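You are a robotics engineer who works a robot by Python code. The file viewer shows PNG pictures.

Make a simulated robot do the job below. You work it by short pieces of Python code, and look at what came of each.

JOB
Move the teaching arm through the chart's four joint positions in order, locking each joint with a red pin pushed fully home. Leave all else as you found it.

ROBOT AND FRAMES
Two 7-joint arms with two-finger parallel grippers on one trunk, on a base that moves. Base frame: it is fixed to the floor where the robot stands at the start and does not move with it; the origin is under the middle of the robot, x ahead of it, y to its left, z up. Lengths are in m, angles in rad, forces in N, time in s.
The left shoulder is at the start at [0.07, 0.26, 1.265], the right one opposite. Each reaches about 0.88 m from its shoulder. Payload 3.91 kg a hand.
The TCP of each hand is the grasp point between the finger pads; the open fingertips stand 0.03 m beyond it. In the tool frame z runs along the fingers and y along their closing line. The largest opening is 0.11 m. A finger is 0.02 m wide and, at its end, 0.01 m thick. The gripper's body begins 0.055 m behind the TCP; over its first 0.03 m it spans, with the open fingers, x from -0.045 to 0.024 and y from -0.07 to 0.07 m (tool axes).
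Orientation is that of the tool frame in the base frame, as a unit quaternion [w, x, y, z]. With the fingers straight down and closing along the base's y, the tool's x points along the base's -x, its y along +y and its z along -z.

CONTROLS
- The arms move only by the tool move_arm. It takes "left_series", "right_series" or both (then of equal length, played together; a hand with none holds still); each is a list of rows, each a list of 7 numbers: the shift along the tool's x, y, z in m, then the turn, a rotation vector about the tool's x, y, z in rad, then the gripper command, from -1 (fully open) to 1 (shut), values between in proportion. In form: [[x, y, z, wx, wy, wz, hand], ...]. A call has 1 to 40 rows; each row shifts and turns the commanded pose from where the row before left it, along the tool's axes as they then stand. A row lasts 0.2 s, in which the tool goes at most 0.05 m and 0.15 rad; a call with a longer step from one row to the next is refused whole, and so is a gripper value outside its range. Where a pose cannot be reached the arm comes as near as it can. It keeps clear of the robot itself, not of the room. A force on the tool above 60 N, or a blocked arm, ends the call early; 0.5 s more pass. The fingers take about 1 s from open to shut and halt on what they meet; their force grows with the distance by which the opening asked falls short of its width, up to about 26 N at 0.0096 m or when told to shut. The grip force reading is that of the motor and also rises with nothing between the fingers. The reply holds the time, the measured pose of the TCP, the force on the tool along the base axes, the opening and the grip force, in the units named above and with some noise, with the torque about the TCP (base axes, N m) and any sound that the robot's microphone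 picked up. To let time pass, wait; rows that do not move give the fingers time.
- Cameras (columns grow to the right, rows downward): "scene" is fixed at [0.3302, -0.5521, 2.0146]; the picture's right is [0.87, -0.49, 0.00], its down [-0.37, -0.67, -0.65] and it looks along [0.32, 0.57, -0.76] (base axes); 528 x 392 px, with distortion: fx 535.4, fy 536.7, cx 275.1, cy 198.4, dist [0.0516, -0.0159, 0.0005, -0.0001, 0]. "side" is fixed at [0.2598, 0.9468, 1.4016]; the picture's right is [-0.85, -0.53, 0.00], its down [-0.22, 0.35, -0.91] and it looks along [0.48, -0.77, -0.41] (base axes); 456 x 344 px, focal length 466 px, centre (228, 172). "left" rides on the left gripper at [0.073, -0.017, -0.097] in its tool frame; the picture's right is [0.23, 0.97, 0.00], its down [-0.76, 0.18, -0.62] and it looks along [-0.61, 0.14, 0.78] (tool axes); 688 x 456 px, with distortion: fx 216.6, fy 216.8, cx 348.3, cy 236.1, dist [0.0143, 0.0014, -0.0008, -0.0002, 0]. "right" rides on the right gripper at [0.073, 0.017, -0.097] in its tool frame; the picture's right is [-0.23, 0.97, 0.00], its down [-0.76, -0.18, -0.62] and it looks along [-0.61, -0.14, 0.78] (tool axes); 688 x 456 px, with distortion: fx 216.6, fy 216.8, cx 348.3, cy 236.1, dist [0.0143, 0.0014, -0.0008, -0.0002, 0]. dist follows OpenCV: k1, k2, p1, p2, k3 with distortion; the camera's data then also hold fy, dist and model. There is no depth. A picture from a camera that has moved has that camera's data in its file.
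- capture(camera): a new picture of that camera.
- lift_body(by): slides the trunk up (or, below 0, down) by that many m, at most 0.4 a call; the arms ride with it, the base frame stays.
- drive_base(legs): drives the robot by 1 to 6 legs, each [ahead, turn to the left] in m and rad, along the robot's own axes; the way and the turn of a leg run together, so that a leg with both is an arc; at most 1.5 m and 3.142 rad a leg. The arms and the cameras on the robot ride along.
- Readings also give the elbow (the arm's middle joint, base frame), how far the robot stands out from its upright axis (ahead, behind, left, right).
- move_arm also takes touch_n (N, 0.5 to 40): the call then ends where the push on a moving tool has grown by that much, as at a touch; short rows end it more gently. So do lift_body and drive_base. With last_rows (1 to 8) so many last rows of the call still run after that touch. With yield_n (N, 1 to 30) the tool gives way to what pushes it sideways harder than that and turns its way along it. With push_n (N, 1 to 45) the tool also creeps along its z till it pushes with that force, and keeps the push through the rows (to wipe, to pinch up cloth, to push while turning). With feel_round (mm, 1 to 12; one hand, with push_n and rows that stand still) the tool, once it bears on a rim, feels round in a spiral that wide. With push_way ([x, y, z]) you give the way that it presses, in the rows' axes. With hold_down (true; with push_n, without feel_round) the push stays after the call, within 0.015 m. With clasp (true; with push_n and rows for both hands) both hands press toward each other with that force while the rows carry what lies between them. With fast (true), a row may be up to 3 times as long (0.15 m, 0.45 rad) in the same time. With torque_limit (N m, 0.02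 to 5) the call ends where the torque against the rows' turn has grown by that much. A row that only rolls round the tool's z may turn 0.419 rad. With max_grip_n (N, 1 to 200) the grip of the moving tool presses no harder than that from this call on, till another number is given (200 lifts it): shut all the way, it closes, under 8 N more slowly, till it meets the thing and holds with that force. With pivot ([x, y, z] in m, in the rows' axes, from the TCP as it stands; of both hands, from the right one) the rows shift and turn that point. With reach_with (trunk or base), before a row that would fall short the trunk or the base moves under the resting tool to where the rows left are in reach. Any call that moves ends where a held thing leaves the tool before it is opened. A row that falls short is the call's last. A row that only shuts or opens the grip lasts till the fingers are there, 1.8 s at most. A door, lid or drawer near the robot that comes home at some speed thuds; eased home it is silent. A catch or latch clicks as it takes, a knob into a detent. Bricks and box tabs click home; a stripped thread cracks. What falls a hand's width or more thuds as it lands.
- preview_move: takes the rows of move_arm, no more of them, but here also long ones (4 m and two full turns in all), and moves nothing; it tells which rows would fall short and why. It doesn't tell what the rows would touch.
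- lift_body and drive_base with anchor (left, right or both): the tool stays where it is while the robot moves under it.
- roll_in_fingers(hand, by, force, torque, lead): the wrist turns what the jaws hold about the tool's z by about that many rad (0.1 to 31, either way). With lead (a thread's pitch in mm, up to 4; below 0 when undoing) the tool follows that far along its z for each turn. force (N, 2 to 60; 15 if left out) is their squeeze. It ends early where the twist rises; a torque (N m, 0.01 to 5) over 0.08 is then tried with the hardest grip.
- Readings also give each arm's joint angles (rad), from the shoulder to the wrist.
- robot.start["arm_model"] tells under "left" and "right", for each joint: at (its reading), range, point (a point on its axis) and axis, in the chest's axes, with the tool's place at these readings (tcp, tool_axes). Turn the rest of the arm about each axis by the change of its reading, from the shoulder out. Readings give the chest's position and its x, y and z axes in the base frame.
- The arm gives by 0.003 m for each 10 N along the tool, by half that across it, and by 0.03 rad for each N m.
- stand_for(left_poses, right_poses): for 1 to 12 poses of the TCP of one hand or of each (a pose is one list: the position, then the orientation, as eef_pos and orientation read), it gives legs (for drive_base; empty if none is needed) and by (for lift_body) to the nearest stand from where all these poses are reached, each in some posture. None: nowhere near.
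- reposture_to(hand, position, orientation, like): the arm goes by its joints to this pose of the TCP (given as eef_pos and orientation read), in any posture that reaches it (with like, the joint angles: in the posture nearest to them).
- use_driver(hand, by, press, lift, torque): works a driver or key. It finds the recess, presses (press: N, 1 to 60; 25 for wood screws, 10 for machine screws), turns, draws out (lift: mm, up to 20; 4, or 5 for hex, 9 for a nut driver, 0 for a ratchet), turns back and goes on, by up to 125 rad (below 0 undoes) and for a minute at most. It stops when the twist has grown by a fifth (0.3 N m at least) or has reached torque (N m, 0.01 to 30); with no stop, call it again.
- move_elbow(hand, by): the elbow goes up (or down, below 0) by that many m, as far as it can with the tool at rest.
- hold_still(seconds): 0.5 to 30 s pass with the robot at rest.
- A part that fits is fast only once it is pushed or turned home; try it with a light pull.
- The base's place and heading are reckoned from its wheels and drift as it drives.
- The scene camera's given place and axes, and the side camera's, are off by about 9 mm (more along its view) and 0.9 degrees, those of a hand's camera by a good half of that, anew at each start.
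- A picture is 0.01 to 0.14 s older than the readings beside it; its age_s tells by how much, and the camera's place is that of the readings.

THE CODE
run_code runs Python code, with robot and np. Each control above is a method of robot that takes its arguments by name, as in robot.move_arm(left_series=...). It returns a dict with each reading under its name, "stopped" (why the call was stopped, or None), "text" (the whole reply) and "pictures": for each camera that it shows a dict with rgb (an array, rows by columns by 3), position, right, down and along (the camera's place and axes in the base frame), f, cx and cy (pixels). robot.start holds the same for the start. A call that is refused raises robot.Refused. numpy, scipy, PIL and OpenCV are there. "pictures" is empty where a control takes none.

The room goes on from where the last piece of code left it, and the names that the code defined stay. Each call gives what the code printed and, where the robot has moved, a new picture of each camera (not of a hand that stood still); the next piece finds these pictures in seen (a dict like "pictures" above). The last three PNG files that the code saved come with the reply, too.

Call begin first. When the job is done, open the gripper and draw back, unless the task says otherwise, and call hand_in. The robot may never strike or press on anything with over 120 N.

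Request:
begin()

```text
The code runs in /workdir/runs/start0.
clock: 0.0
left_eef_pos: [0.337, 0.4593, 1.0629]
left_orientation: [-0.001, 0.0, 1.0, 0.0]
left_force: [-0.6, 0.1, 0.1]
left_ft_torque: [0.02, 0.03, 0.05]
left_grip_width: 0.1102
left_grip_force: 0.1
left_joint angles: [-0.349, 2.135, 0.103, 2.339, -0.997, 0.183, 2.524]
left_elbow: [0.1696, 0.5766, 1.4481]
right_eef_pos: [0.3128, 0.0503, 1.0711]
right_orientation: [0.0, 0.0, 1.0, 0.0]
right_force: [-1.1, 0.1, 0.9]
right_ft_torque: [0.0, -0.01, -0.03]
right_grip_width: 0.1102
right_grip_force: 0.1
right_joint angles: [1.829, -0.188, -1.529, 2.08, -1.438, 0.218, -2.424]
right_elbow: [0.4222, -0.1588, 1.3589]
trunk travel left (down, up): [-0.775, 0.165]
robot x, y, heading: [-0.0033, -0.0028, -0.0]
stands out: [0.503, 0.284, 0.663, 0.326]
chest position: [0.0002, 0.0011, 1.264]
chest axes: [[1.0, 0.0, -0.0001], [0.0, 1.0, -0.0003], [0.0001, 0.0003, 1.0]]
at 0 s; pictures: scene, right, left, side
```

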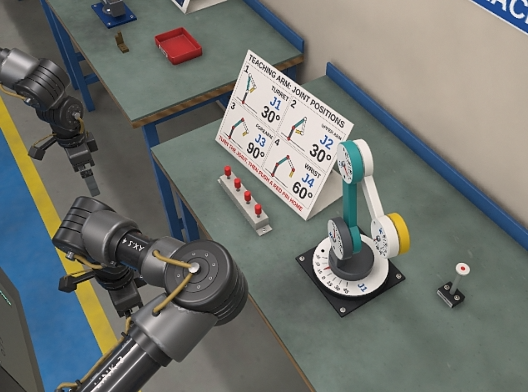

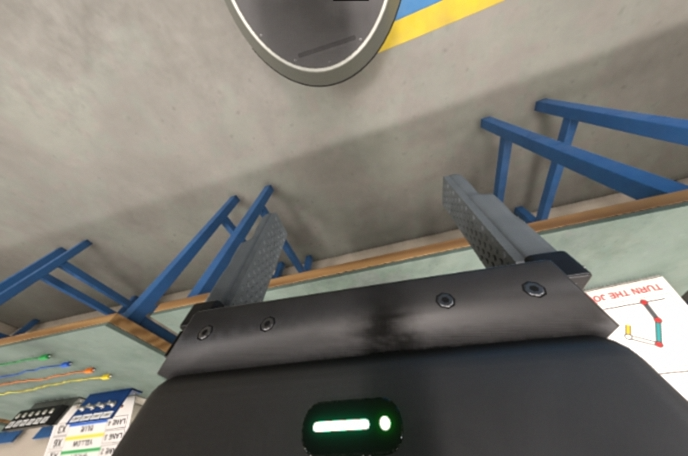

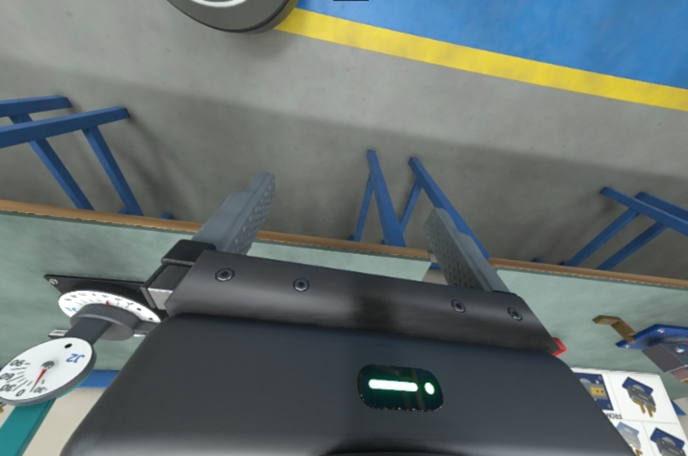

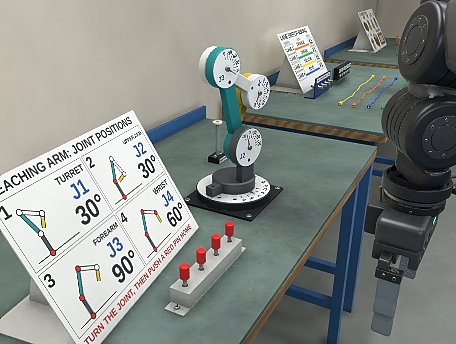

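```python
from PIL import Image
import cv2, json
P=robot.start['pictures']
for k,v in P.items():
    print(k,{a:b for a,b in v.items() if a!='rgb'})
def up(rgb,box,s,name):
    im=Image.fromarray(rgb).crop(box)
    im=im.resize((int(im.width*s),int(im.height*s)),Image.LANCZOS); im.save(name)
up(P['scene']['rgb'],(200,30,500,330),3.5,'a.png')
up(P['side']['rgb'],(150,30,330,240),5,'b.png')
up(P['side']['rgb'],(0,100,260,344),4,'c.png')
print({k:v for k,v in robot.start.items() if k not in('pictures','text')})
```

```text
scene {'position': array([ 0.3302, -0.5521,  2.0146]), 'right': array([ 0.8743, -0.4854,  0.    ]), 'down': array([-0.3692, -0.665 , -0.6492]), 'along': array([ 0.3151,  0.5676, -0.7606]), 'f': 535.4, 'cx': 275.1, 'cy': 198.4, 'fy': 536.7, 'dist': array([ 0.0516, -0.0159,  0.0005, -0.0001,  0.    ]), 'model': 'radial', 'age_s': 0.021}
right {'position': array([0.2409, 0.0669, 1.1683]), 'right': array([ 2.275e-01,  9.738e-01, -3.000e-04]), 'down': array([ 0.7617, -0.1778,  0.6231]), 'along': array([ 0.6067, -0.142 , -0.7821]), 'f': 216.6, 'cx': 348.3, 'cy': 236.1, 'fy': 216.8, 'dist': array([ 0.0143,  0.0014, -0.0008, -0.0002,  0.    ]), 'model': 'radial', 'age_s': 0.047}
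left {'position': array([0.2639, 0.4416, 1.1586]), 'right': array([-0.2274,  0.9738,  0.0018]), 'down': array([0.7621, 0.1768, 0.6228]), 'along': array([ 0.6062,  0.1431, -0.7824]), 'f': 216.6, 'cx': 348.3, 'cy': 236.1, 'fy': 216.8, 'dist': array([ 0.0143,  0.0014, -0.0008, -0.0002,  0.    ]), 'model': 'radial', 'age_s': 0.019}
side {'position': array([0.2598, 0.9468, 1.4016]), 'right': array([-0.8492, -0.5281,  0.    ]), 'down': array([-0.2164,  0.3479, -0.9122]), 'along': array([ 0.4817, -0.7746, -0.4097]), 'f': 466.3, 'cx': 228.0, 'cy': 172.0, 'age_s': 0.019}
{'stopped': None, 'clock': 0.0, 'left_eef_pos': [0.337, 0.4593, 1.0629], 'left_orientation': [-0.001, 0.0, 1.0, 0.0], 'left_force': [-0.6, 0.1, 0.1], 'left_ft_torque': [0.02, 0.03, 0.05], 'left_grip_width': 0.1102, 'left_grip_force': 0.1, 'left_joint angles': [-0.349, 2.135, 0.103, 2.339, -0.997, 0.183, 2.524], 'left_elbow': [0.1696, 0.5766, 1.4481], 'right_eef_pos': [0.3128, 0.0503, 1.0711], 'right_orientation': [0.0, 0.0, 1.0, 0.0], 'right_force': [-1.1, 0.1, 0.9], 'right_ft_torque': [0.0, -0.01, -0.03], 'right_grip_width': 0.1102, 'right_grip_force': 0.1, 'right_joint angles': [1.829, -0.188, -1.529, 2.08, -1.438, 0.218, -2.424], 'right_elbow': [0.4222, -0.1588, 1.3589], 'trunk travel left (down, up)': [-0.775, 0.165], 'robot x, y, heading': [-0.0033, -0.0028, -0.0], 'stands out': [0.503, 0.284, 0.663, 0.326], 'chest position': [0.0002, 0.0011, 1.264], 'chest axes': [[1.0, 0.0, -0.0001], [0.0, 1.0, -0.0003], [0.0001, 0.0003, 1.0]], 'arm_model': {'left': {'at': [-0.34889, 2.13506, 0.10385, 2.33804, -0.99623, 0.18396, 2.5234], 'range': [[-1.15192, 2.96706], [-0.40143, 2.56563], [-2.56563, 2.56563], [0.03491, 2.51327], [-1.46608, 1.46608], [-2.00713, 2.00713], [-3.00197, 3.00197]], 'point': [[0.0698, 0.1875, 0.0001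], [0.0698, 0.2598, 0.0002], [0.0906, 0.3557, 0.0572], [0.1689, 0.5778, 0.1824], [0.3255, 0.4501, 0.0641], [0.337, 0.4584, -0.0122], [0.337, 0.4584, -0.0672]], 'axis': [[0.0, -1.0, -0.0003], [0.9398, 0.0001, -0.3417], [-0.1827, -0.8449, -0.5028], [-0.1899, 0.5321, -0.8251], [-0.8011, -0.5698, -0.1831], [-0.5796, 0.8149, 0.0001], [-0.0001, -0.0002, 1.0]], 'slides': [False, False, False, False, False, False, False], 'tcp': [0.337, 0.4584, -0.2022], 'tool_axes': [[-1.0, -0.0001, -0.0001], [-0.0001, 1.0, 0.0002], [0.0001, 0.0002, -1.0]]}, 'right': {'at': [1.82998, -0.18797, -1.52821, 2.08061, -1.43867, 0.21817, -2.42391], 'range': [[-1.15192, 2.96706], [-0.40143, 2.56563], [-2.56563, 2.56563], [0.03491, 2.51327], [-1.46608, 1.46608], [-2.00713, 2.00713], [-3.00197, 3.00197]], 'point': [[0.0698, -0.1881, 0.0], [0.0698, -0.2605, 0.0], [0.1776, -0.2393, 0.0286], [0.4232, -0.1594, 0.0951], [0.2997, 0.0382, 0.072], [0.3124, 0.0493, -0.0037], [0.3124, 0.0493, -0.0587]], 'axis': [[0.0, -1.0, -0.0003], [0.2563, 0.0003, -0.9666], [0.9496, 0.1868, 0.2519], [-0.2484, -0.042, 0.9677], [0.7354, 0.642, 0.2167], [-0.6576, 0.7533, 0.0001], [0.0002, 0.0002, -1.0]], 'slides': [False, False, False, False, False, False, False], 'tcp': [0.3124, 0.0493, -0.1937], 'tool_axes': [[-1.0, 0.0001, -0.0002], [0.0001, 1.0, 0.0002], [0.0002, 0.0002, -1.0]]}}}
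at 0 s; pictures: a.png, b.png, c.png
```

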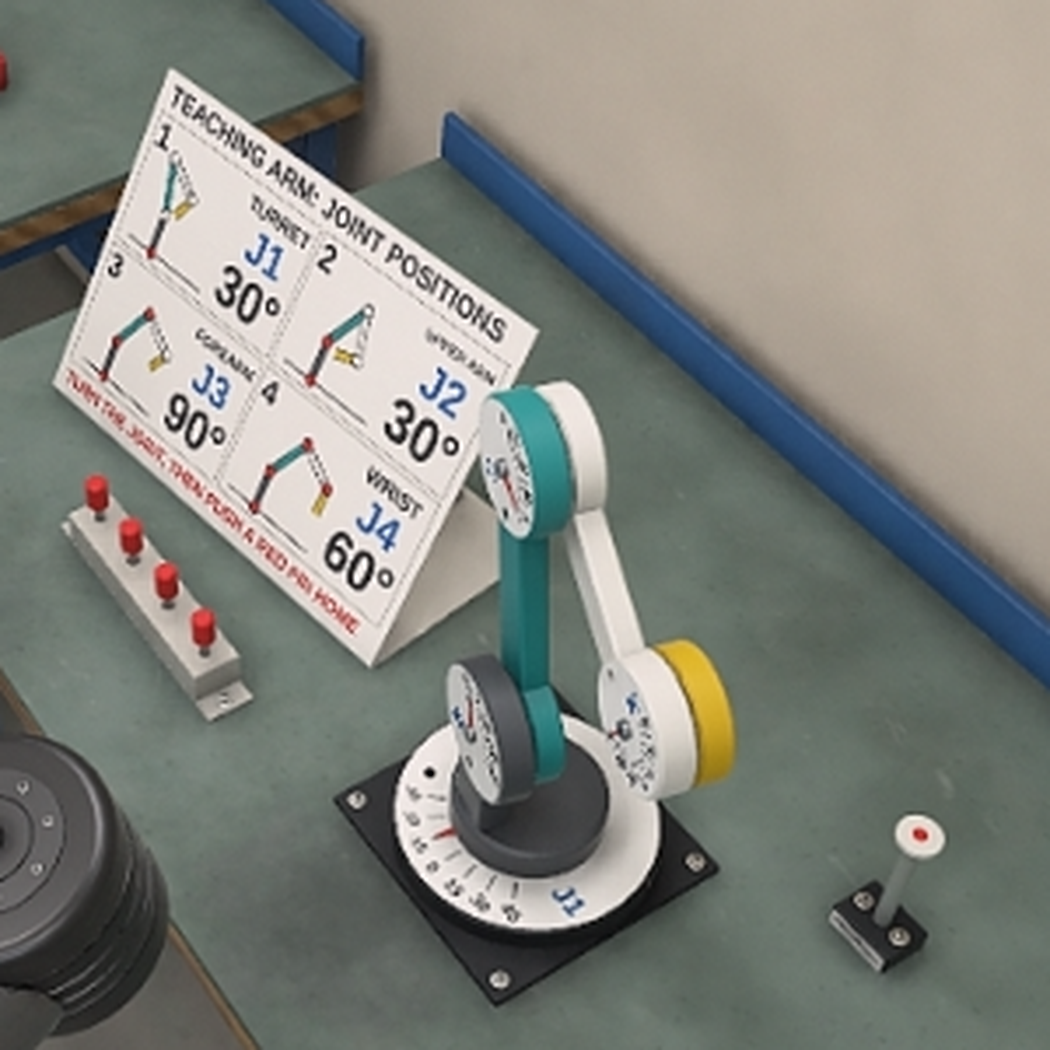

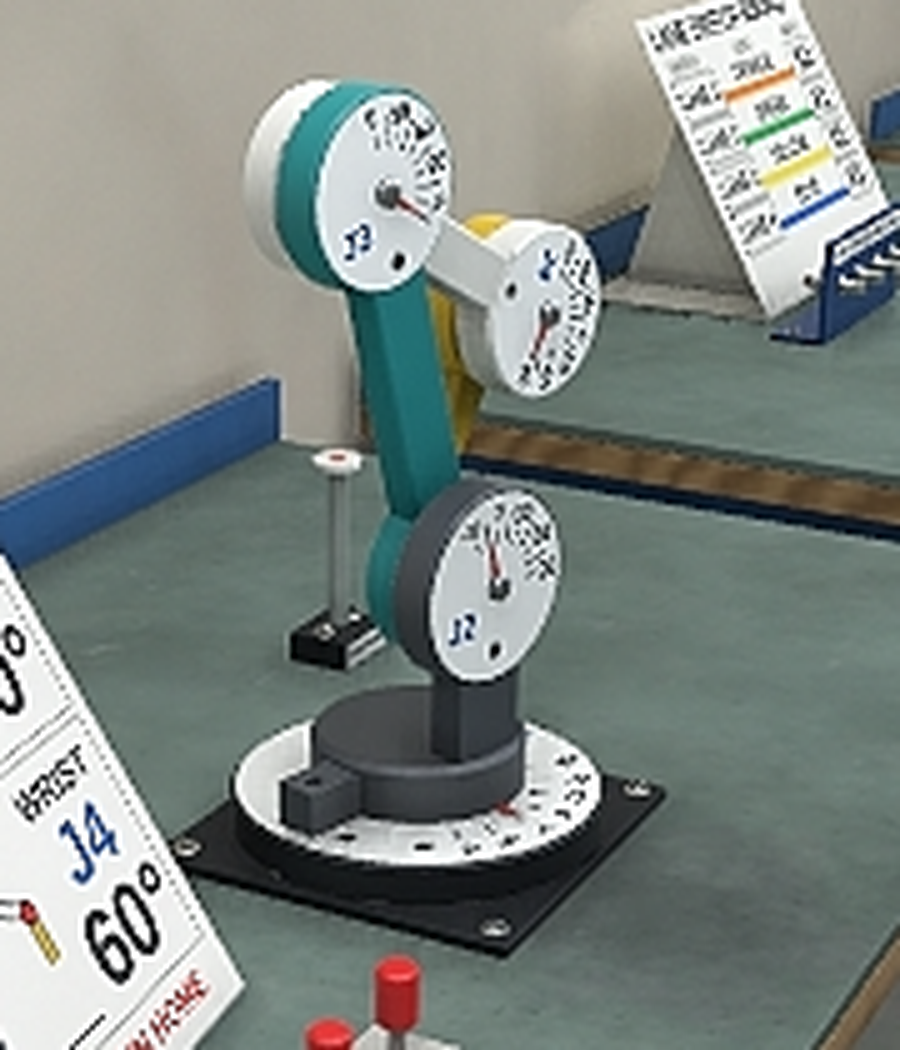

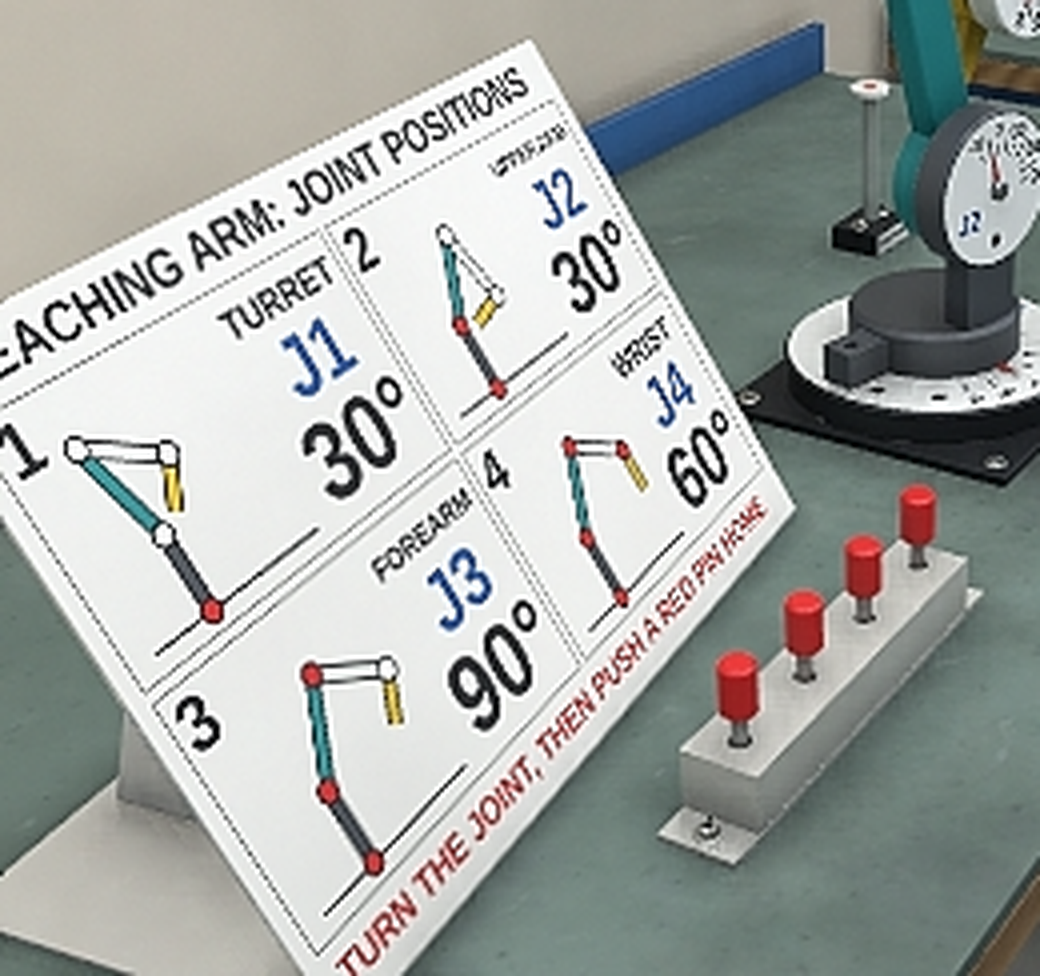

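```python
from scipy.spatial.transform import Rotation as Rot
np.set_printoptions(precision=4,suppress=True)
def Kd(p):
    K=np.array([[p['f'],0,p['cx']],[0,p.get('fy',p['f']),p['cy']],[0,0,1.]])
    return K,np.array(p.get('dist',np.zeros(5)),float)
def Rc(p):
    R=np.array([p['right'],p['down'],p['along']],float).T
    u,s,vt=np.linalg.svd(R); return u@vt
def ray(p,uv):
    K,d=Kd(p); n=cv2.undistortPoints(np.array([[uv]],float),K,d)[0,0]
    v=Rc(p)@np.array([n[0],n[1],1]); return np.array(p['position'],float),v/np.linalg.norm(v)
def proj(p,X):
    K,d=Kd(p); X=np.atleast_2d(X); c=(X-np.array(p['position']))@Rc(p)
    return cv2.projectPoints(c,np.zeros(3),np.zeros(3),K,d)[0][:,0]
def tri(obs):
    A=np.zeros((3,3));b=np.zeros(3);rs=[]
    for p,uv in obs:
        o,v=ray(p,uv);M=np.eye(3)-np.outer(v,v);A+=M;b+=M@o;rs.append((o,M))
    X=np.linalg.solve(A,b)
    return X,[round(float(np.linalg.norm(M@(X-o))),4) for o,M in rs]
def onplane(p,uv,p0,n):
    o,v=ray(p,uv);n=np.array(n,float);return o+v*((np.array(p0)-o)@n)/(v@n)
A=lambda x,y:(200+x/3.5-.5,30+y/3.5-.5)
B=lambda x,y:(150+x/5-.5,30+y/5-.5)
C=lambda x,y:(x/4-.5,100+y/4-.5)
sc,sd=P['scene'],P['side']
for n,a,b in [('pin1',A(97,482),C(737,662)),('pin2',A(131,525),C(803,600)),('pin3',A(166,569),C(862,543)),('pin4',A(203,615),C(917,492)),
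 ('J2',A(470,735),B(499,588)),('J3',A(500,468),B(388,195)),('J4',A(622,733),B(548,316)),('target',A(919,834),B(337,458)),
 ('screwNL',A(357,799),B(495,928)),('screwNR',A(499,979),B(637,789)),('J1ptr',A(437,835),B(515,815)),('hole',A(430,773),B(423,846)),('chartBR',A(372,665),C(795,510)),('chartTR',A(538,328),C(530,40))]:
    print(n,*tri([(sc,a),(sd,b)]))
```

```text
pin1 [0.7006 0.414  0.9259] [0.0184, 0.0184]
pin2 [0.7036 0.3593 0.9262] [0.0184, 0.0184]
pin3 [0.7065 0.3051 0.9271] [0.0182, 0.0182]
pin4 [0.7093 0.2505 0.9278] [0.0185, 0.0185]
J2 [0.7914 0.0198 0.9993] [0.017, 0.017]
J3 [0.8251 0.0634 1.1955] [0.0155, 0.0155]
J4 [ 0.8218 -0.084   1.1073] [0.0154, 0.0154]
target [ 1.0125 -0.1743  0.9759] [0.0176, 0.0176]
screwNL [0.7517 0.0932 0.8569] [0.0191, 0.0191]
screwNR [ 0.7614 -0.0795  0.8564] [0.0187, 0.0187]
J1ptr [0.7776 0.0259 0.8815] [0.0179, 0.0179]
hole [0.8026 0.0742 0.8788] [0.0183, 0.0183]
chartBR [0.8273 0.1956 0.8533] [0.0199, 0.0199]
chartTR [0.9723 0.2216 1.1188] [0.0162, 0.0162]
at 0 s; pictures: none, as the robot has not moved
```

```python
for uv in [(151,150),(245,290),(312,390),(328,74),(527,230)]:
    print(uv,onplane(sc,uv,[0,0,.85],[0,0,1]))
for uv in [(375,148),(300,262),(243,343)]:
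    print(uv,onplane(sd,uv,[0,0,.85],[0,0,1]))
def q2R(q): return Rot.from_quat([q[1],q[2],q[3],q[0]]).as_matrix()
def R2q(R):
    q=Rot.from_matrix(R).as_quat(); return [float(q[3]),float(q[0]),float(q[1]),float(q[2])]
def mkR(z,x):
    z=np.array(z,float);z/=np.linalg.norm(z);x=np.array(x,float);x-=z*(x@z);x/=np.linalg.norm(x)
    return np.array([x,np.cross(z,x),z]).T
def PZ(p,R): return [float(a) for a in p]+R2q(R)
a=np.radians(33);n=np.array([np.cos(a),np.sin(a),0])
ins=[PZ([0.78,-0.04,0.97],mkR(n,[0,0,1])),PZ([0.84,-0.09,1.13],mkR(n,[0,0,1])),PZ([0.92,-0.22,1.12],mkR(n,[0,0,1]))]
pick=[PZ([0.70,y,0.92],mkR([0,0,-1],[1,0,0])) for y in (0.414,0.25)]
pick2=[PZ([0.70,y,0.92],mkR([0,0,-1],[-1,0,0])) for y in (0.414,0.25)]
for nm,kw in [('R ins',dict(right_poses=ins)),('R pick',dict(right_poses=pick)),('R pick2',dict(right_poses=pick2)),('R all',dict(right_poses=ins+pick)),('R all2',dict(right_poses=ins+pick2)),('L all',dict(left_poses=ins+pick)),('L all2',dict(left_poses=ins+pick2))]:
    try:
        r=robot.stand_for(**kw); print(nm,r.get('text') if r else r)
    except Exception as e: print(nm,e)
```

```text
(151, 150) [0.5728 0.6744 0.85  ]
(245, 290) [0.6018 0.0916 0.85  ]
(312, 390) [ 0.6171 -0.2011  0.85  ]
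(328, 74) [1.2583 0.7325 0.85  ]
(527, 230) [ 1.3523 -0.1102  0.85  ]
(375, 148) [ 0.6022 -0.5115  0.85  ]
(300, 262) [0.5506 0.2038 0.85  ]
(243, 343) [0.5378 0.4546 0.85  ]
R ins legs: [[0.15, 0.0]]
by: -0.1
R pick legs: [[0.0, 0.785], [0.4243, 0.0], [0.0, -0.785]]
by: 0.0
R pick2 legs: [[0.0, 0.785], [0.4243, 0.0], [0.0, -0.785]]
by: 0.0
R all legs: [[0.0, 0.785], [0.4243, 0.0], [0.0, -0.785]]
by: 0.0
R all2 legs: [[0.0, 0.785], [0.4243, 0.0], [0.0, -0.785]]
by: 0.0
L all legs: [[0.0, -0.785], [0.2121, 0.0], [0.0, 0.262]]
by: -0.1
L all2 legs: [[0.0, -0.785], [0.2121, 0.0], [0.0, 0.262]]
by: -0.1
at 0 s; pictures: scene, side
```

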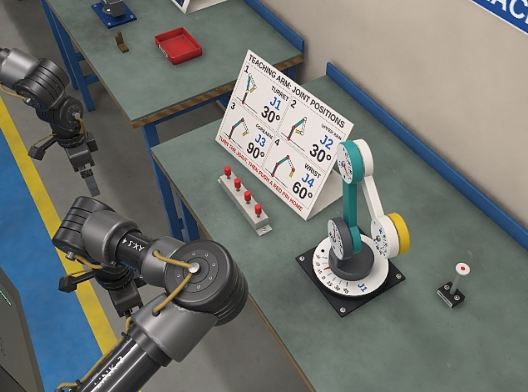

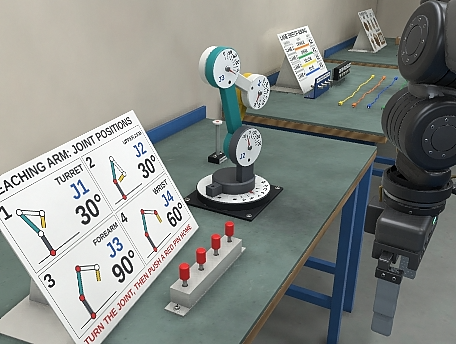

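```python
from scipy.optimize import least_squares
AM=robot.start['arm_model']
def rod(a,t):
    K=np.array([[0,-a[2],a[1]],[a[2],0,-a[0]],[-a[1],a[0],0]]);return np.eye(3)+np.sin(t)*K+(1-np.cos(t))*K@K
MD={h:dict(at=np.array(m['at']),rng=np.array(m['range']),pt=np.array(m['point']),ax=np.array(m['axis'])/np.linalg.norm(m['axis'],axis=1)[:,None],tcp=np.array(m['tcp']),R=np.array(m['tool_axes']).T) for h,m in AM.items()}
def fk(h,q,full=False):
    m=MD[h];R=np.eye(3);t=np.zeros(3);pts=[];axs=[]
    for i in range(7):
        pts.append(R@m['pt'][i]+t);axs.append(R@m['ax'][i])
        Ri=rod(m['ax'][i],q[i]-m['at'][i]);t=R@(m['pt'][i]-Ri@m['pt'][i])+t;R=R@Ri
    p=R@m['tcp']+t;Rt=R@m['R']
    return (p,Rt,np.array(pts),np.array(axs)) if full else (p,Rt)
def ik(h,p,R,base=(0,0,0,1.264),q0=None,n=8,seed=0,mw=0.02):
    Rb=rod([0,0,1],base[2]);pc=Rb.T@(np.array(p)-[base[0],base[1],base[3]]);Rc_=Rb.T@R
    m=MD[h];lo,hi=m['rng'].T;mid=(lo+hi)/2;half=(hi-lo)/2;rs=np.random.RandomState(seed);out=[]
    def f(q):
        a,b=fk(h,q);return np.r_[(a-pc)*10,Rot.from_matrix(b@Rc_.T).as_rotvec()*2,mw*((q-mid)/half)**3]
    for k in range(n):
        s=np.clip(q0,lo+1e-3,hi-1e-3) if (q0 is not None and k==0) else mid+half*rs.uniform(-.8,.8,7)
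        r=least_squares(f,s,bounds=(lo,hi),max_nfev=60)
        e=np.linalg.norm(r.fun[:6])
        if e<0.01:
            mg=np.min(np.minimum(r.x-lo,hi-r.x))
            if not any(np.abs(o[1]-r.x).max()<.25 for o in out): out.append((round(float(mg),2),r.x,Rb@fk(h,r.x,1)[2][3]+[base[0],base[1],base[3]]))
    return sorted(out,key=lambda o:-o[0])
import time
t=time.time()
base=(0.2,0.0,0,1.264)
for h in('left','right'):
  for nm,ps in [('ins',ins),('pick',pick),('pick2',pick2)]:
    for z in ps:
        s=ik(h,z[:3],q2R(z[3:]),base,n=5)
        print(h,nm,z[:3],[(a,b.round(2).tolist(),c.round(2).tolist()) for a,b,c in s[:2]])
print(time.time()-t)
```

```text
left ins [0.78, -0.04, 0.97] []
left ins [0.84, -0.09, 1.13] [(0.01, [1.37, -0.35, -1.69, 1.05, -0.19, -2.0, -1.22], [0.61, 0.1, 1.19])]
left ins [0.92, -0.22, 1.12] []
left pick [0.7, 0.414, 0.92] [(0.3, [1.68, 0.91, -2.06, 1.7, -1.17, 0.02, -0.79], [0.52, 0.54, 1.28]), (0.0, [-1.15, 2.46, 0.42, 1.76, -0.67, 0.17, -0.61], [0.56, 0.49, 1.36])]
left pick [0.7, 0.25, 0.92] [(0.35, [1.69, 0.56, -2.08, 1.83, -1.11, -0.01, -0.33], [0.6, 0.44, 1.29])]
left pick2 [0.7, 0.414, 0.92] []
left pick2 [0.7, 0.25, 0.92] []
right ins [0.78, -0.04, 0.97] [(0.55, [0.75, 0.5, -1.55, 1.8, 0.71, -0.42, -2.45], [0.51, -0.41, 1.01])]
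right ins [0.84, -0.09, 1.13] [(0.55, [0.83, 0.59, -1.01, 1.96, 0.07, -0.6, -2.21], [0.52, -0.45, 1.05]), (0.55, [1.06, 0.67, -1.38, 1.96, 0.29, -0.61, -2.09], [0.55, -0.47, 1.11])]
right ins [0.92, -0.22, 1.12] [(0.87, [0.95, 0.79, -1.06, 1.65, -0.0, -0.17, -1.99], [0.51, -0.51, 1.11])]
right pick [0.7, 0.414, 0.92] []
right pick [0.7, 0.25, 0.92] []
right pick2 [0.7, 0.414, 0.92] []
right pick2 [0.7, 0.25, 0.92] []
8.047230005264282
at 0 s; pictures: none, as the robot has not moved
```

```python
def rv(R):
    return cv2.Rodrigues(R)[0][:,0]
def ik(h,p,R,base=(0,0,0,1.264),q0=None,n=6,seed=0,mw=0.02):
    Rb=rod([0,0,1],base[2]);o=np.array([base[0],base[1],base[3]]);pc=Rb.T@(np.array(p)-o);Rt=Rb.T@R
    m=MD[h];lo,hi=m['rng'].T;mid=(lo+hi)/2;half=(hi-lo)/2;rs=np.random.RandomState(seed);out=[]
    if np.linalg.norm(pc-Rt[:,2]*.19-m['pt'][1])>0.70: return []
    for k in range(n):
        q=np.clip(q0,lo,hi) if (q0 is not None and k==0) else mid+half*rs.uniform(-.7,.7,7)
        for it in range(40):
            a,b,pts,axs=fk(h,q,1)
            u=(q-mid)/half
            e=np.r_[(pc-a)*4,rv(Rt@b.T),-mw*u**3]
            J=np.vstack([4*np.cross(axs,a-pts).T,axs.T,np.diag(mw*3*u**2/half)])
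            dq=np.linalg.solve(J.T@J+np.eye(7)*(1e-3+0.02*e[:6]@e[:6]),J.T@e)
            dq*=min(1,.6/np.abs(dq).max())
            q=np.clip(q+dq,lo,hi)
            if np.abs(dq).max()<4e-3: break
        if np.linalg.norm(e[:6])<0.008:
            mg=np.min(np.minimum(q-lo,hi-q))
            if not any(np.abs(x[1]-q).max()<.25 for x in out): out.append((round(float(mg),2),q,Rb@pts[3]+o))
    return sorted(out,key=lambda x:-x[0])
def dirv(az,el): 
    az,el=np.radians([az,el]);return np.array([np.cos(az)*np.cos(el),np.sin(az)*np.cos(el),np.sin(el)])
def best(h,p,Rs,base):
    b=-1
    for R in Rs:
        s=ik(h,p,R,base,n=2,q0=np.array([1,.6,-1.4,1.8,0,-.3,-1.5]))
        if s:b=max(b,s[0][0])
    return b
t=time.time()
for bx,by,th in [(.2,0,0),(.2,0,.5),(.25,0,.5),(.25,0.1,.3),(.25,0.2,0),(.25,.3,0),(.2,.2,.3),(.25,.2,.3),(.2,.1,.6),(.2,.3,.2)]:
  for z in (1.264,1.164):
    base=(bx,by,th,z);r=[]
    for zz in ins: r.append(best('right',zz[:3],[q2R(zz[3:])],base))
    for y in (.414,.36,.25): r.append(best('right',[.7,y,.915],[mkR([0,0,-1],dirv(az,0)) for az in (0,90)],base))
    for y in (.414,): r.append(best('right',[.7,y,.915],[mkR(dirv(az,-45),[0,0,1]) for az in (30,60)],base))
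    r.append(best('right',[.8,.075,.92],[mkR(dirv(az,-45),[0,0,1]) for az in (0,30)],base))
    print(base,r)
print(time.time()-t)
```

```text
(0.2, 0, 0, 1.264) [0.54, 0.55, 0.87, -1, -1, -1, -1, 0.52]
(0.2, 0, 0, 1.164) [0.49, 0.48, 0.79, -1, -1, -1, -1, 0.47]
(0.2, 0, 0.5, 1.264) [0.25, 0.14, 0.5, -1, -1, 0.34, 0.37, 0.47]
(0.2, 0, 0.5, 1.164) [0.1, 0.06, 0.41, -1, -1, 0.35, 0.37, 0.35]
(0.25, 0, 0.5, 1.264) [0.08, 0.0, 0.34, -1, -1, 0.32, 0.34, 0.36]
(0.25, 0, 0.5, 1.164) [-1, -1, 0.24, -1, -1, 0.33, 0.31, 0.2]
(0.25, 0.1, 0.3, 1.264) [0.32, 0.14, 0.57, -1, 0.01, 0.32, 0.37, 0.36]
(0.25, 0.1, 0.3, 1.164) [0.06, 0.06, 0.48, -1, 0.03, 0.33, 0.32, 0.2]
(0.25, 0.2, 0, 1.264) [0.53, 0.44, 0.95, -1, -1, 0.22, 0.31, 0.52]
(0.25, 0.2, 0, 1.164) [0.3, 0.36, 0.87, -1, -1, 0.23, 0.27, 0.38]
(0.25, 0.3, 0, 1.264) [0.65, 0.6, 1.23, 0.05, 0.19, 0.38, 0.57, 0.5]
(0.25, 0.3, 0, 1.164) [0.42, 0.53, 1.15, 0.07, 0.21, 0.4, 0.52, 0.36]
(0.2, 0.2, 0.3, 1.264) [0.51, 0.41, 0.94, 0.15, 0.31, 0.38, 0.65, 0.43]
(0.2, 0.2, 0.3, 1.164) [0.27, 0.33, 0.87, 0.16, 0.32, 0.39, 0.54, 0.27]
(0.25, 0.2, 0.3, 1.264) [0.39, 0.26, 0.78, 0.15, 0.29, 0.38, 0.61, 0.27]
(0.25, 0.2, 0.3, 1.164) [0.13, 0.18, 0.71, 0.17, 0.31, 0.4, 0.49, 0.1]
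(0.2, 0.1, 0.6, 1.264) [0.32, 0.16, 0.65, 0.3, 0.35, 0.37, 0.68, 0.29]
(0.2, 0.1, 0.6, 1.164) [0.05, 0.07, 0.57, 0.31, 0.36, 0.37, 0.48, 0.09]
(0.2, 0.3, 0.2, 1.264) [0.69, 0.65, 1.18, 0.3, 0.37, 0.37, 0.61, 0.5]
(0.2, 0.3, 0.2, 1.164) [0.46, 0.57, 1.13, 0.31, 0.39, 0.38, 0.47, 0.36]
5.572167634963989
at 0 s; pictures: none, as the robot has not moved
```

```python
S=dict(robot.start)
GR={'left':-1.0,'right':-1.0}
def upd(r):
    global S
    S.update({k:v for k,v in r.items() if k!='pictures'}); return r
def pose(h='right'): return np.array(S[h+'_eef_pos'],float),q2R(S[h+'_orientation'])
def gw(w): return float(np.clip(1-2*w/0.11,-1,1))
def mkrows(p0,R0,p1,R1,g,step=0.03,astep=0.12):
    d=np.array(p1)-p0;w=rv(R0.T@R1);n=max(1,int(np.ceil(max(np.linalg.norm(d)/step,np.linalg.norm(w)/astep))))
    rows=[];R=R0.copy();dR=Rot.from_rotvec(w/n).as_matrix()
    for i in range(n):
        rows.append([*map(float,R.T@d/n),*map(float,w/n),float(g)]);R=R@dR
    return rows
def rep(h='right'):
    p,R=pose(h)
    print(f"t={S['clock']} {h} p={p} z={R[:,2].round(3)} x={R[:,0].round(3)} F={S[h+'_force']} T={S[h+'_ft_torque']} w={S[h+'_grip_width']} gf={S[h+'_grip_force']} stop={S['stopped']}")
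def mv(rows,h='right',**kw):
    for i in range(0,len(rows),40):
        r=upd(robot.move_arm(**{h+'_series':rows[i:i+40]},**kw))
        if r['stopped']: break
    GR[h]=rows[-1][6]
    return r
def goto(p1,R1=None,h='right',g=None,step=0.03,astep=0.12,quiet=False,**kw):
    p0,R0=pose(h);R1=R0 if R1 is None else R1;g=GR[h] if g is None else g
    r=mv(mkrows(p0,R0,p1,R1,g,step,astep),h,**kw)
    p,R=pose(h)
    if not quiet: rep(h);print('   err mm',((p-p1)*1000).round(1),'deg',np.degrees(rv(R@R1.T)).round(2),'q',np.round(S[h+'_joint angles'],2))
    return r
def curbase():
    c=S['chest position'];ax=np.array(S['chest axes']);return (c[0],c[1],np.arctan2(ax[0][1],ax[0][0]),c[2])
for p,R in [([.22,.42,.72],mkR([0,0,-1],[-1,0,0])),([.25,.42,.75],mkR(dirv(0,-50),[-1,0,0])),([.25,.42,.75],mkR(dirv(0,-50),[1,0,0]))]:
    print([(a,b.round(2).tolist(),c.round(2).tolist()) for a,b,c in ik('left',p,R,n=8)])
p0,R0=pose('left')
print(robot.preview_move(left_series=mkrows(p0,R0,[.2,.42,.72],R0,-1))['text'])
```

```text
[(0.5, [0.13, 1.2, -1.03, 2.02, -0.86, -0.69, 1.98], [0.11, 0.6, 1.1]), (0.26, [-0.35, -0.01, 0.38, 2.02, 0.77, -1.74, -1.12], [-0.03, 0.27, 0.9]), (0.2, [1.12, 0.01, 2.37, 2.01, 1.01, -0.73, 2.72], [0.4, 0.28, 1.08])]
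[(0.45, [-0.69, 0.14, 0.59, 2.07, -0.74, -0.57, 0.48], [-0.15, 0.33, 0.96]), (0.45, [-0.22, 1.22, -1.29, 2.06, 0.81, -0.58, 0.93], [0.04, 0.6, 1.11]), (0.15, [0.79, -0.23, 2.27, 2.08, 0.29, -1.85, -2.53], [0.32, 0.2, 0.99])]
[(0.45, [-0.18, 1.22, -1.34, 2.06, 0.82, -0.58, -2.21], [0.05, 0.6, 1.11]), (0.37, [-0.79, 0.34, 0.37, 2.07, -0.46, -0.54, -2.58], [-0.16, 0.39, 0.99]), (0.11, [0.7, -0.29, 2.11, 2.07, 0.53, -1.86, 0.54], [0.29, 0.18, 0.97])]
left hand would fall short: row 8, 9, 10, 11, 12, 13 (row 8: joint 1 at its end (1 is at the shoulder); short by 0.007 m and 0.0 rad; another posture of the arm reaches the last pose; with reach_with the robot looks for a place from which the rows are in reach)
at 0 s; pictures: scene, side
```

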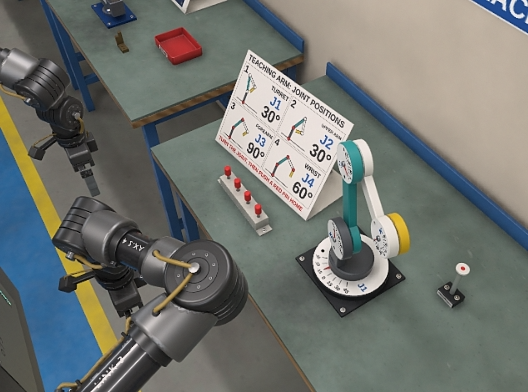

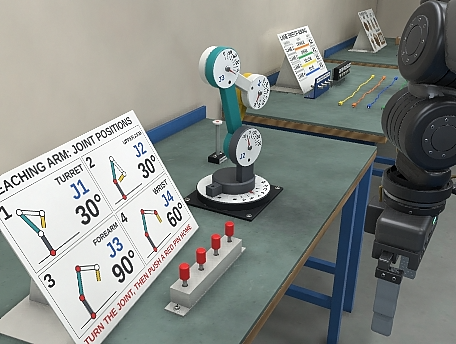

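```python
def repo(h,p,R,like=None):
    kw={} if like is None else dict(like=[float(a) for a in like])
    r=upd(robot.reposture_to(hand=h,position=[float(a) for a in p],orientation=R2q(R),**kw));rep(h);print('   q',np.round(S[h+'_joint angles'],2),'elbow',S[h+'_elbow'],'chest',S['chest position']);return r
r=repo('left',[.2,.42,.72],mkR([0,0,-1],[-1,0,0]),[0.13,1.2,-1.03,2.02,-0.86,-0.69,1.98])
print(r['text'])
for p,R in [([.42,-.2,1.12],mkR(dirv(20,-20),[0,0,1])),([.42,-.2,1.05],mkR(dirv(20,-45),[0,0,1]))]:
    print([(a,b.round(2).tolist(),c.round(2).tolist()) for a,b,c in ik('right',p,R,n=12)])
```

```text
t=2.3 left p=[0.2006 0.4195 0.7201] z=[-0.002  0.    -1.   ] x=[-1.     0.002  0.002] F=[-0.1, -0.1, 0.2] T=[-0.05, 0.01, -0.04] w=0.1102 gf=0.0 stop=None
   q [ 0.04  1.22 -0.99  2.05 -0.82 -0.72  1.95] elbow [0.0927, 0.6056, 1.1076] chest [-0.0005, -0.0001, 1.2626]
clock: 2.3
left_eef_pos: [0.2006, 0.4195, 0.7201]
left_orientation: [-0.001, 0.001, 1.0, 0.0]
left_force: [-0.1, -0.1, 0.2]
left_ft_torque: [-0.05, 0.01, -0.04]
left_grip_width: 0.1102
left_grip_force: 0.0
left_joint angles: [0.04, 1.216, -0.991, 2.053, -0.815, -0.721, 1.953]
left_elbow: [0.0927, 0.6056, 1.1076]
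right_eef_pos: [0.3129, 0.0504, 1.0711]
right_orientation: [0.0, 0.0, 1.0, 0.0]
right_force: [-0.6, -0.2, -0.7]
right_ft_torque: [0.02, -0.02, 0.02]
right_grip_width: 0.1102
right_grip_force: 0.1
right_joint angles: [1.834, -0.187, -1.524, 2.079, -1.44, 0.223, -2.424]
right_elbow: [0.4222, -0.1588, 1.3589]
trunk travel left (down, up): [-0.775, 0.165]
robot x, y, heading: [-0.0033, -0.0028, -0.0]
stands out: [0.502, 0.284, 0.684, 0.326]
chest position: [-0.0005, -0.0001, 1.2626]
chest axes: [[1.0, -0.0001, 0.0], [0.0001, 1.0, -0.0002], [0.0, 0.0002, 1.0]]
[]
[]
at 2 s; pictures: scene, left, side
```

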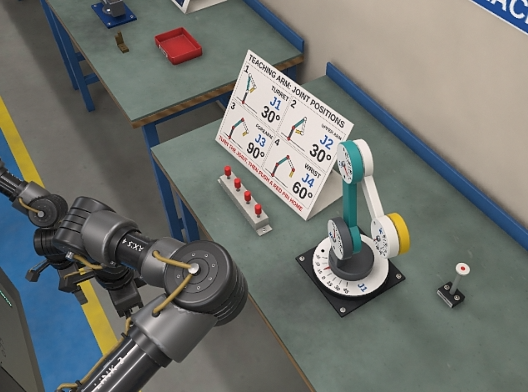

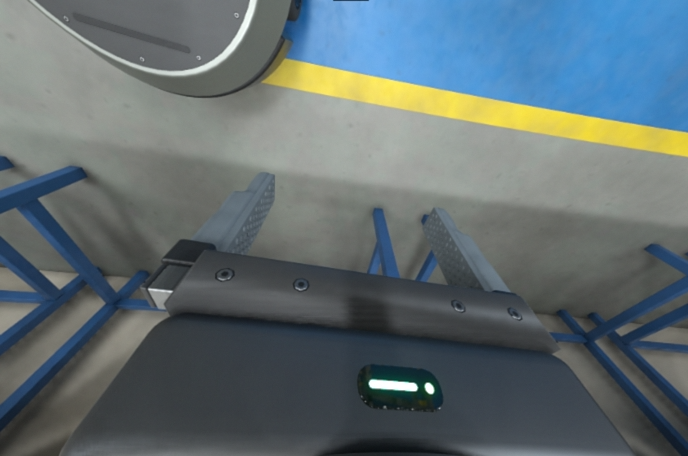

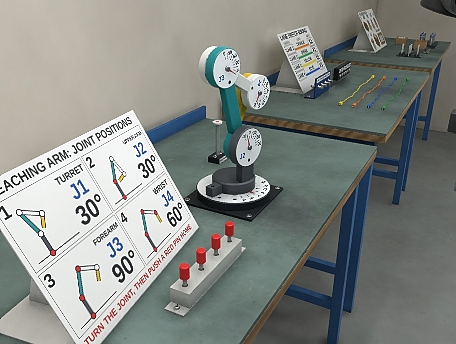

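```python
r=upd(robot.drive_base(legs=[[0,0.95],[0.345,0],[0,-0.75]]));print(r['text'])
```

```text
clock: 9.1
left_eef_pos: [0.3038, 0.7288, 0.7195]
left_orientation: [0.0, -0.102, 0.995, 0.0]
left_force: [-0.4, -0.6, 0.0]
left_ft_torque: [-0.01, 0.02, 0.01]
left_grip_width: 0.1102
left_grip_force: 0.0
left_joint angles: [0.038, 1.218, -0.99, 2.053, -0.815, -0.717, 1.951]
left_elbow: [0.1619, 0.8898, 1.108]
right_eef_pos: [0.4897, 0.3904, 1.0699]
right_orientation: [0.0, -0.103, 0.995, -0.001]
right_force: [-0.2, 1.0, 0.4]
right_ft_torque: [-0.02, 0.0, 0.01]
right_grip_width: 0.1102
right_grip_force: 0.0
right_joint angles: [1.833, -0.187, -1.525, 2.079, -1.44, 0.223, -2.426]
right_elbow: [0.6424, 0.2073, 1.3563]
trunk travel left (down, up): [-0.773, 0.167]
robot x, y, heading: [0.1925, 0.2786, 0.201]
stands out: [0.503, 0.284, 0.685, 0.326]
chest position: [0.1926, 0.278, 1.2624]
chest axes: [[0.9789, 0.2041, 0.0001], [-0.2041, 0.9789, -0.0008], [-0.0002, 0.0007, 1.0]]
at 9 s; pictures: scene, right, left, side
```

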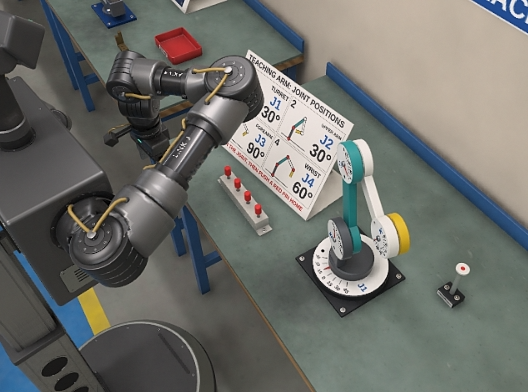

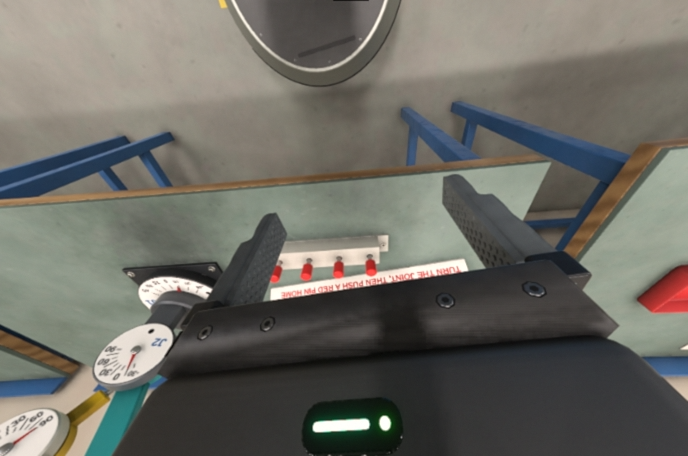

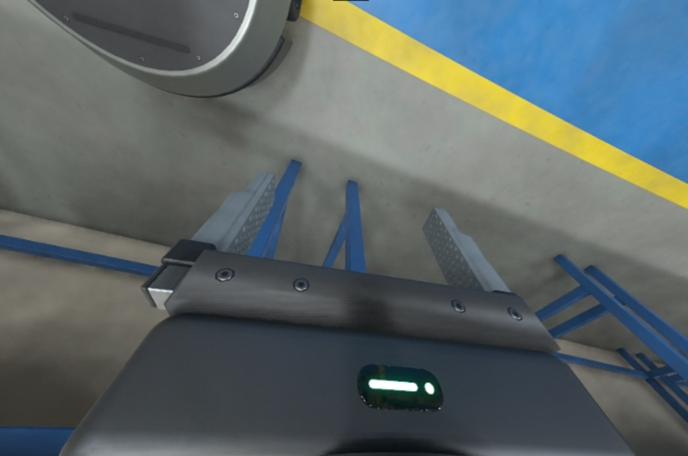

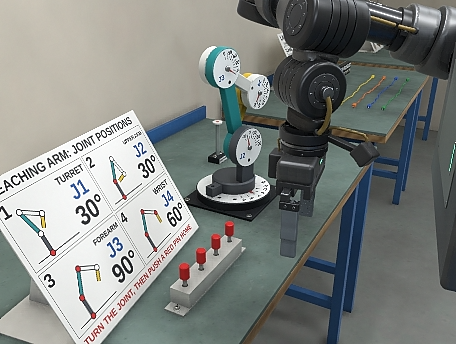

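```python
def showik(p,R,h='right',n=10):
    s=ik(h,p,R,curbase(),n=n,q0=np.array(S[h+'_joint angles']))
    for a,b,c in s: print('  ',a,b.round(2).tolist(),'elbow',c.round(2).tolist())
    return s
for p,R in [([.62,.3,1.05],mkR(dirv(40,-45),[0,0,1])),([.62,.3,1.05],mkR(dirv(40,-70),[0,0,1])),([.68,.05,1.1],mkR(dirv(0,-10),[0,0,1])),([.68,.1,1.1],mkR(dirv(0,-30),[0,0,1]))]:
    print(p);showik(p,R)
```

```text
[0.62, 0.3, 1.05]
[0.62, 0.3, 1.05]
   0.2 [2.03, 0.17, -1.98, 2.31, -1.04, -0.22, 0.02] elbow [0.66, 0.07, 1.42]
[0.68, 0.05, 1.1]
[0.68, 0.1, 1.1]
at 9 s; pictures: none, as the robot has not moved
```

```python
cb=curbase()
views=[([.62,.3,1.05],(40,-45)),([.64,.33,1.0],(50,-45)),([.68,.05,1.1],(0,-10)),([.68,.1,1.05],(0,-30)),([.70,0.0,1.1],(10,-10)),([.70,-.1,1.05],(33,0)),([.70,-.1,1.2],(33,0)),([.72,0.05,1.0],(0,-45)),([.72,0.15,1.0],(-30,-45)),([.72,0.15,1.05],(-30,-20))]
for p,(az,el) in views:
    print(p,az,el)
    for z in (1.262,1.42):
        s=ik('right',p,mkR(dirv(az,el),[0,0,1]),(cb[0],cb[1],cb[2],z),n=8,q0=np.array([1,.6,-1.4,1.8,0,-.3,-1.5]))
        print('   ',z,[(a,b.round(2).tolist(),c.round(2).tolist()) for a,b,c in s[:1]])
```

```text
[0.62, 0.3, 1.05] 40 -45
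    1.262 []
    1.42 [(0.27, [1.07, 0.44, -1.68, 2.24, -1.02, -1.28, -0.73], [0.64, -0.03, 1.25])]
[0.64, 0.33, 1.0] 50 -45
    1.262 [(0.17, [1.65, 0.31, -1.93, 2.34, -0.99, -0.93, -0.41], [0.69, 0.03, 1.28])]
    1.42 [(0.48, [0.74, 0.54, -1.47, 2.03, -0.29, -1.03, -1.85], [0.58, -0.08, 1.17])]
[0.68, 0.05, 1.1] 0 -10
    1.262 []
    1.42 []
[0.68, 0.1, 1.05] 0 -30
    1.262 []
    1.42 [(0.23, [-0.23, 0.12, -0.4, 2.29, 0.89, -0.88, 2.75], [0.27, -0.01, 1.05])]
[0.7, 0.0, 1.1] 10 -10
    1.262 []
    1.42 [(0.27, [-0.27, 0.92, -0.64, 2.25, 0.84, -0.46, -2.69], [0.33, -0.26, 1.18])]
[0.7, -0.1, 1.05] 33 0
    1.262 [(0.41, [0.26, 1.63, -1.4, 2.11, 1.04, 0.14, -2.0], [0.4, -0.33, 1.26])]
    1.42 [(0.69, [-0.47, 1.07, -0.39, 1.71, 0.58, 0.43, -2.18], [0.32, -0.29, 1.23])]
[0.7, -0.1, 1.2] 33 0
    1.262 [(0.19, [0.82, 1.95, -1.47, 2.32, 0.62, 0.05, -1.77], [0.31, -0.33, 1.34])]
    1.42 [(0.42, [0.21, 1.61, -1.36, 2.09, 1.05, 0.14, -2.01], [0.4, -0.33, 1.41])]
[0.72, 0.05, 1.0] 0 -45
    1.262 [(0.05, [0.54, 0.93, -1.07, 2.46, 0.94, -1.72, -2.67], [0.51, -0.22, 1.06])]
    1.42 [(0.39, [0.58, 1.0, -1.39, 2.12, 0.19, -1.25, -1.69], [0.5, -0.23, 1.23])]
[0.72, 0.15, 1.0] -30 -45
    1.262 []
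    1.42 [(0.13, [0.6, 0.54, -1.24, 1.94, -0.07, -1.88, -1.26], [0.54, -0.09, 1.15])]
[0.72, 0.15, 1.05] -30 -20
    1.262 []
    1.42 [(0.08, [-0.02, -0.32, -0.4, 1.87, 1.23, -0.23, 2.63], [0.31, 0.17, 1.06])]
at 9 s; pictures: none, as the robot has not moved
```

```python
r=upd(robot.lift_body(by=0.15));rep()
def fkw(h,q):
    c=np.array(S['chest position']);Rb=np.array(S['chest axes']).T;p,R,pts,ax=fk(h,q,1);return Rb@p+c,Rb@R,pts@Rb.T+c
p,R=np.array([.64,.33,1.05]),mkR(dirv(50,-50),[0,0,1])
s=showik(p,R)
q0=np.array(S['right_joint angles'])
for u in np.linspace(0,1,6):
    a,b,c=fkw('right',q0+(s[0][1]-q0)*u);print(a.round(3),b[:,2].round(2),c[3].round(2))
```

```text
t=11.5 right p=[0.4885 0.3904 1.2194] z=[ 0.    -0.002 -1.   ] x=[-0.979 -0.205  0.   ] F=[0.8, 0.3, 0.3] T=[-0.04, 0.0, 0.02] w=0.1102 gf=0.1 stop=None
   0.36 [1.19, 0.42, -1.68, 2.15, -0.95, -0.99, -0.91] elbow [0.66, -0.02, 1.27]
   0.35 [0.11, -0.05, -0.69, 2.15, 0.94, -1.58, 2.24] elbow [0.37, 0.09, 1.04]
[0.489 0.39  1.219] [-0. -0. -1.] [0.64 0.21 1.51]
[0.517 0.409 1.189] [-0.03  0.21 -0.98] [0.67 0.17 1.46]
[0.548 0.416 1.159] [ 0.01  0.39 -0.92] [0.68 0.12 1.41]
[0.582 0.407 1.126] [ 0.11  0.51 -0.86] [0.69 0.08 1.36]
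[0.614 0.379 1.09 ] [ 0.25  0.54 -0.8 ] [0.68 0.03 1.31]
[0.64 0.33 1.05] [ 0.41  0.49 -0.77] [ 0.66 -0.02  1.27]
at 11 s; pictures: scene, right, left, side
```

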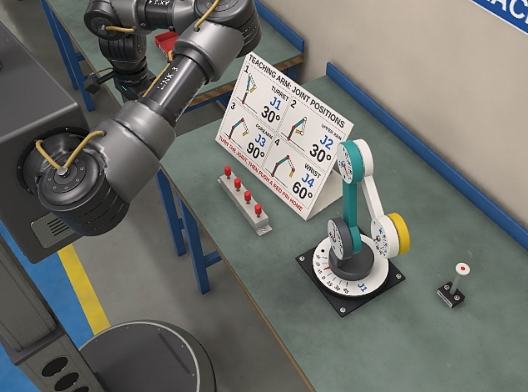

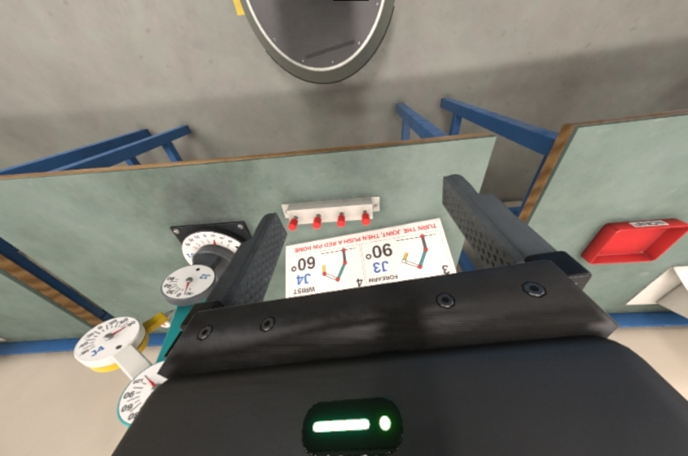

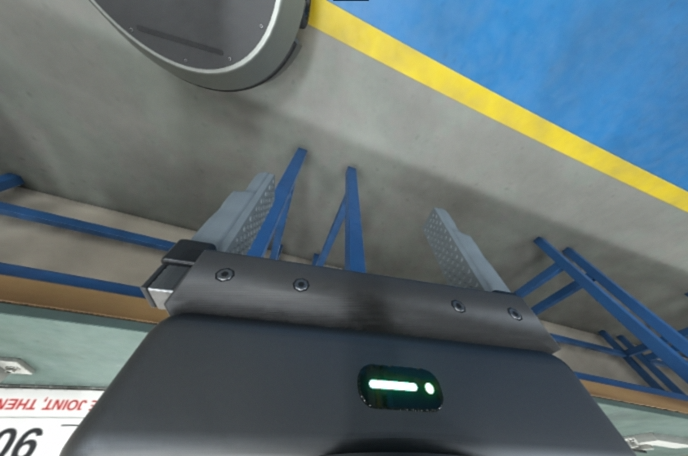

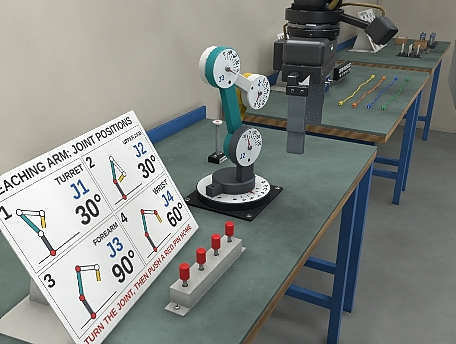

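```python
V={}
def cap(name,cam='right',save=None):
    r=robot.capture(camera=cam); 
    pic=r['pictures'][cam]
    if 'right_eef_pos' in r: upd(r)
    pic=dict(pic); 
    if cam in('left','right'): pic['tcp']=pose(cam)
    V[name]=pic; return pic
cap('v0')
repo('right',p,R,s[0][1])
pic=cap('v1')
print({k:v for k,v in pic.items() if k!='rgb'})
```

```text
t=13.7 right p=[0.6404 0.3307 1.0492] z=[ 0.41   0.498 -0.764] x=[0.491 0.585 0.645] F=[0.1, -0.2, 0.1] T=[0.01, 0.0, -0.01] w=0.1102 gf=0.0 stop=None
   q [ 1.14  0.44 -1.64  2.14 -0.93 -0.99 -0.98] elbow [0.6576, -0.0244, 1.2625] chest [0.1921, 0.2775, 1.4137]
{'position': array([0.6497, 0.3148, 1.1706]), 'right': array([ 0.6372, -0.7562, -0.1492]), 'down': array([-0.7659, -0.6428, -0.0133]), 'along': array([-0.086 ,  0.1228, -0.9887]), 'f': 216.6, 'cx': 348.3, 'cy': 236.1, 'fy': 216.8, 'dist': array([ 0.0143,  0.0014, -0.0008, -0.0002,  0.    ]), 'model': 'radial', 'age_s': 0.026, 'tcp': (array([0.6404, 0.3307, 1.0492]), array([[ 0.4913,  0.7687,  0.4096],
       [ 0.5853, -0.6396,  0.4984],
       [ 0.645 , -0.0051, -0.7641]]))}
at 14 s; pictures: scene, right, side
```

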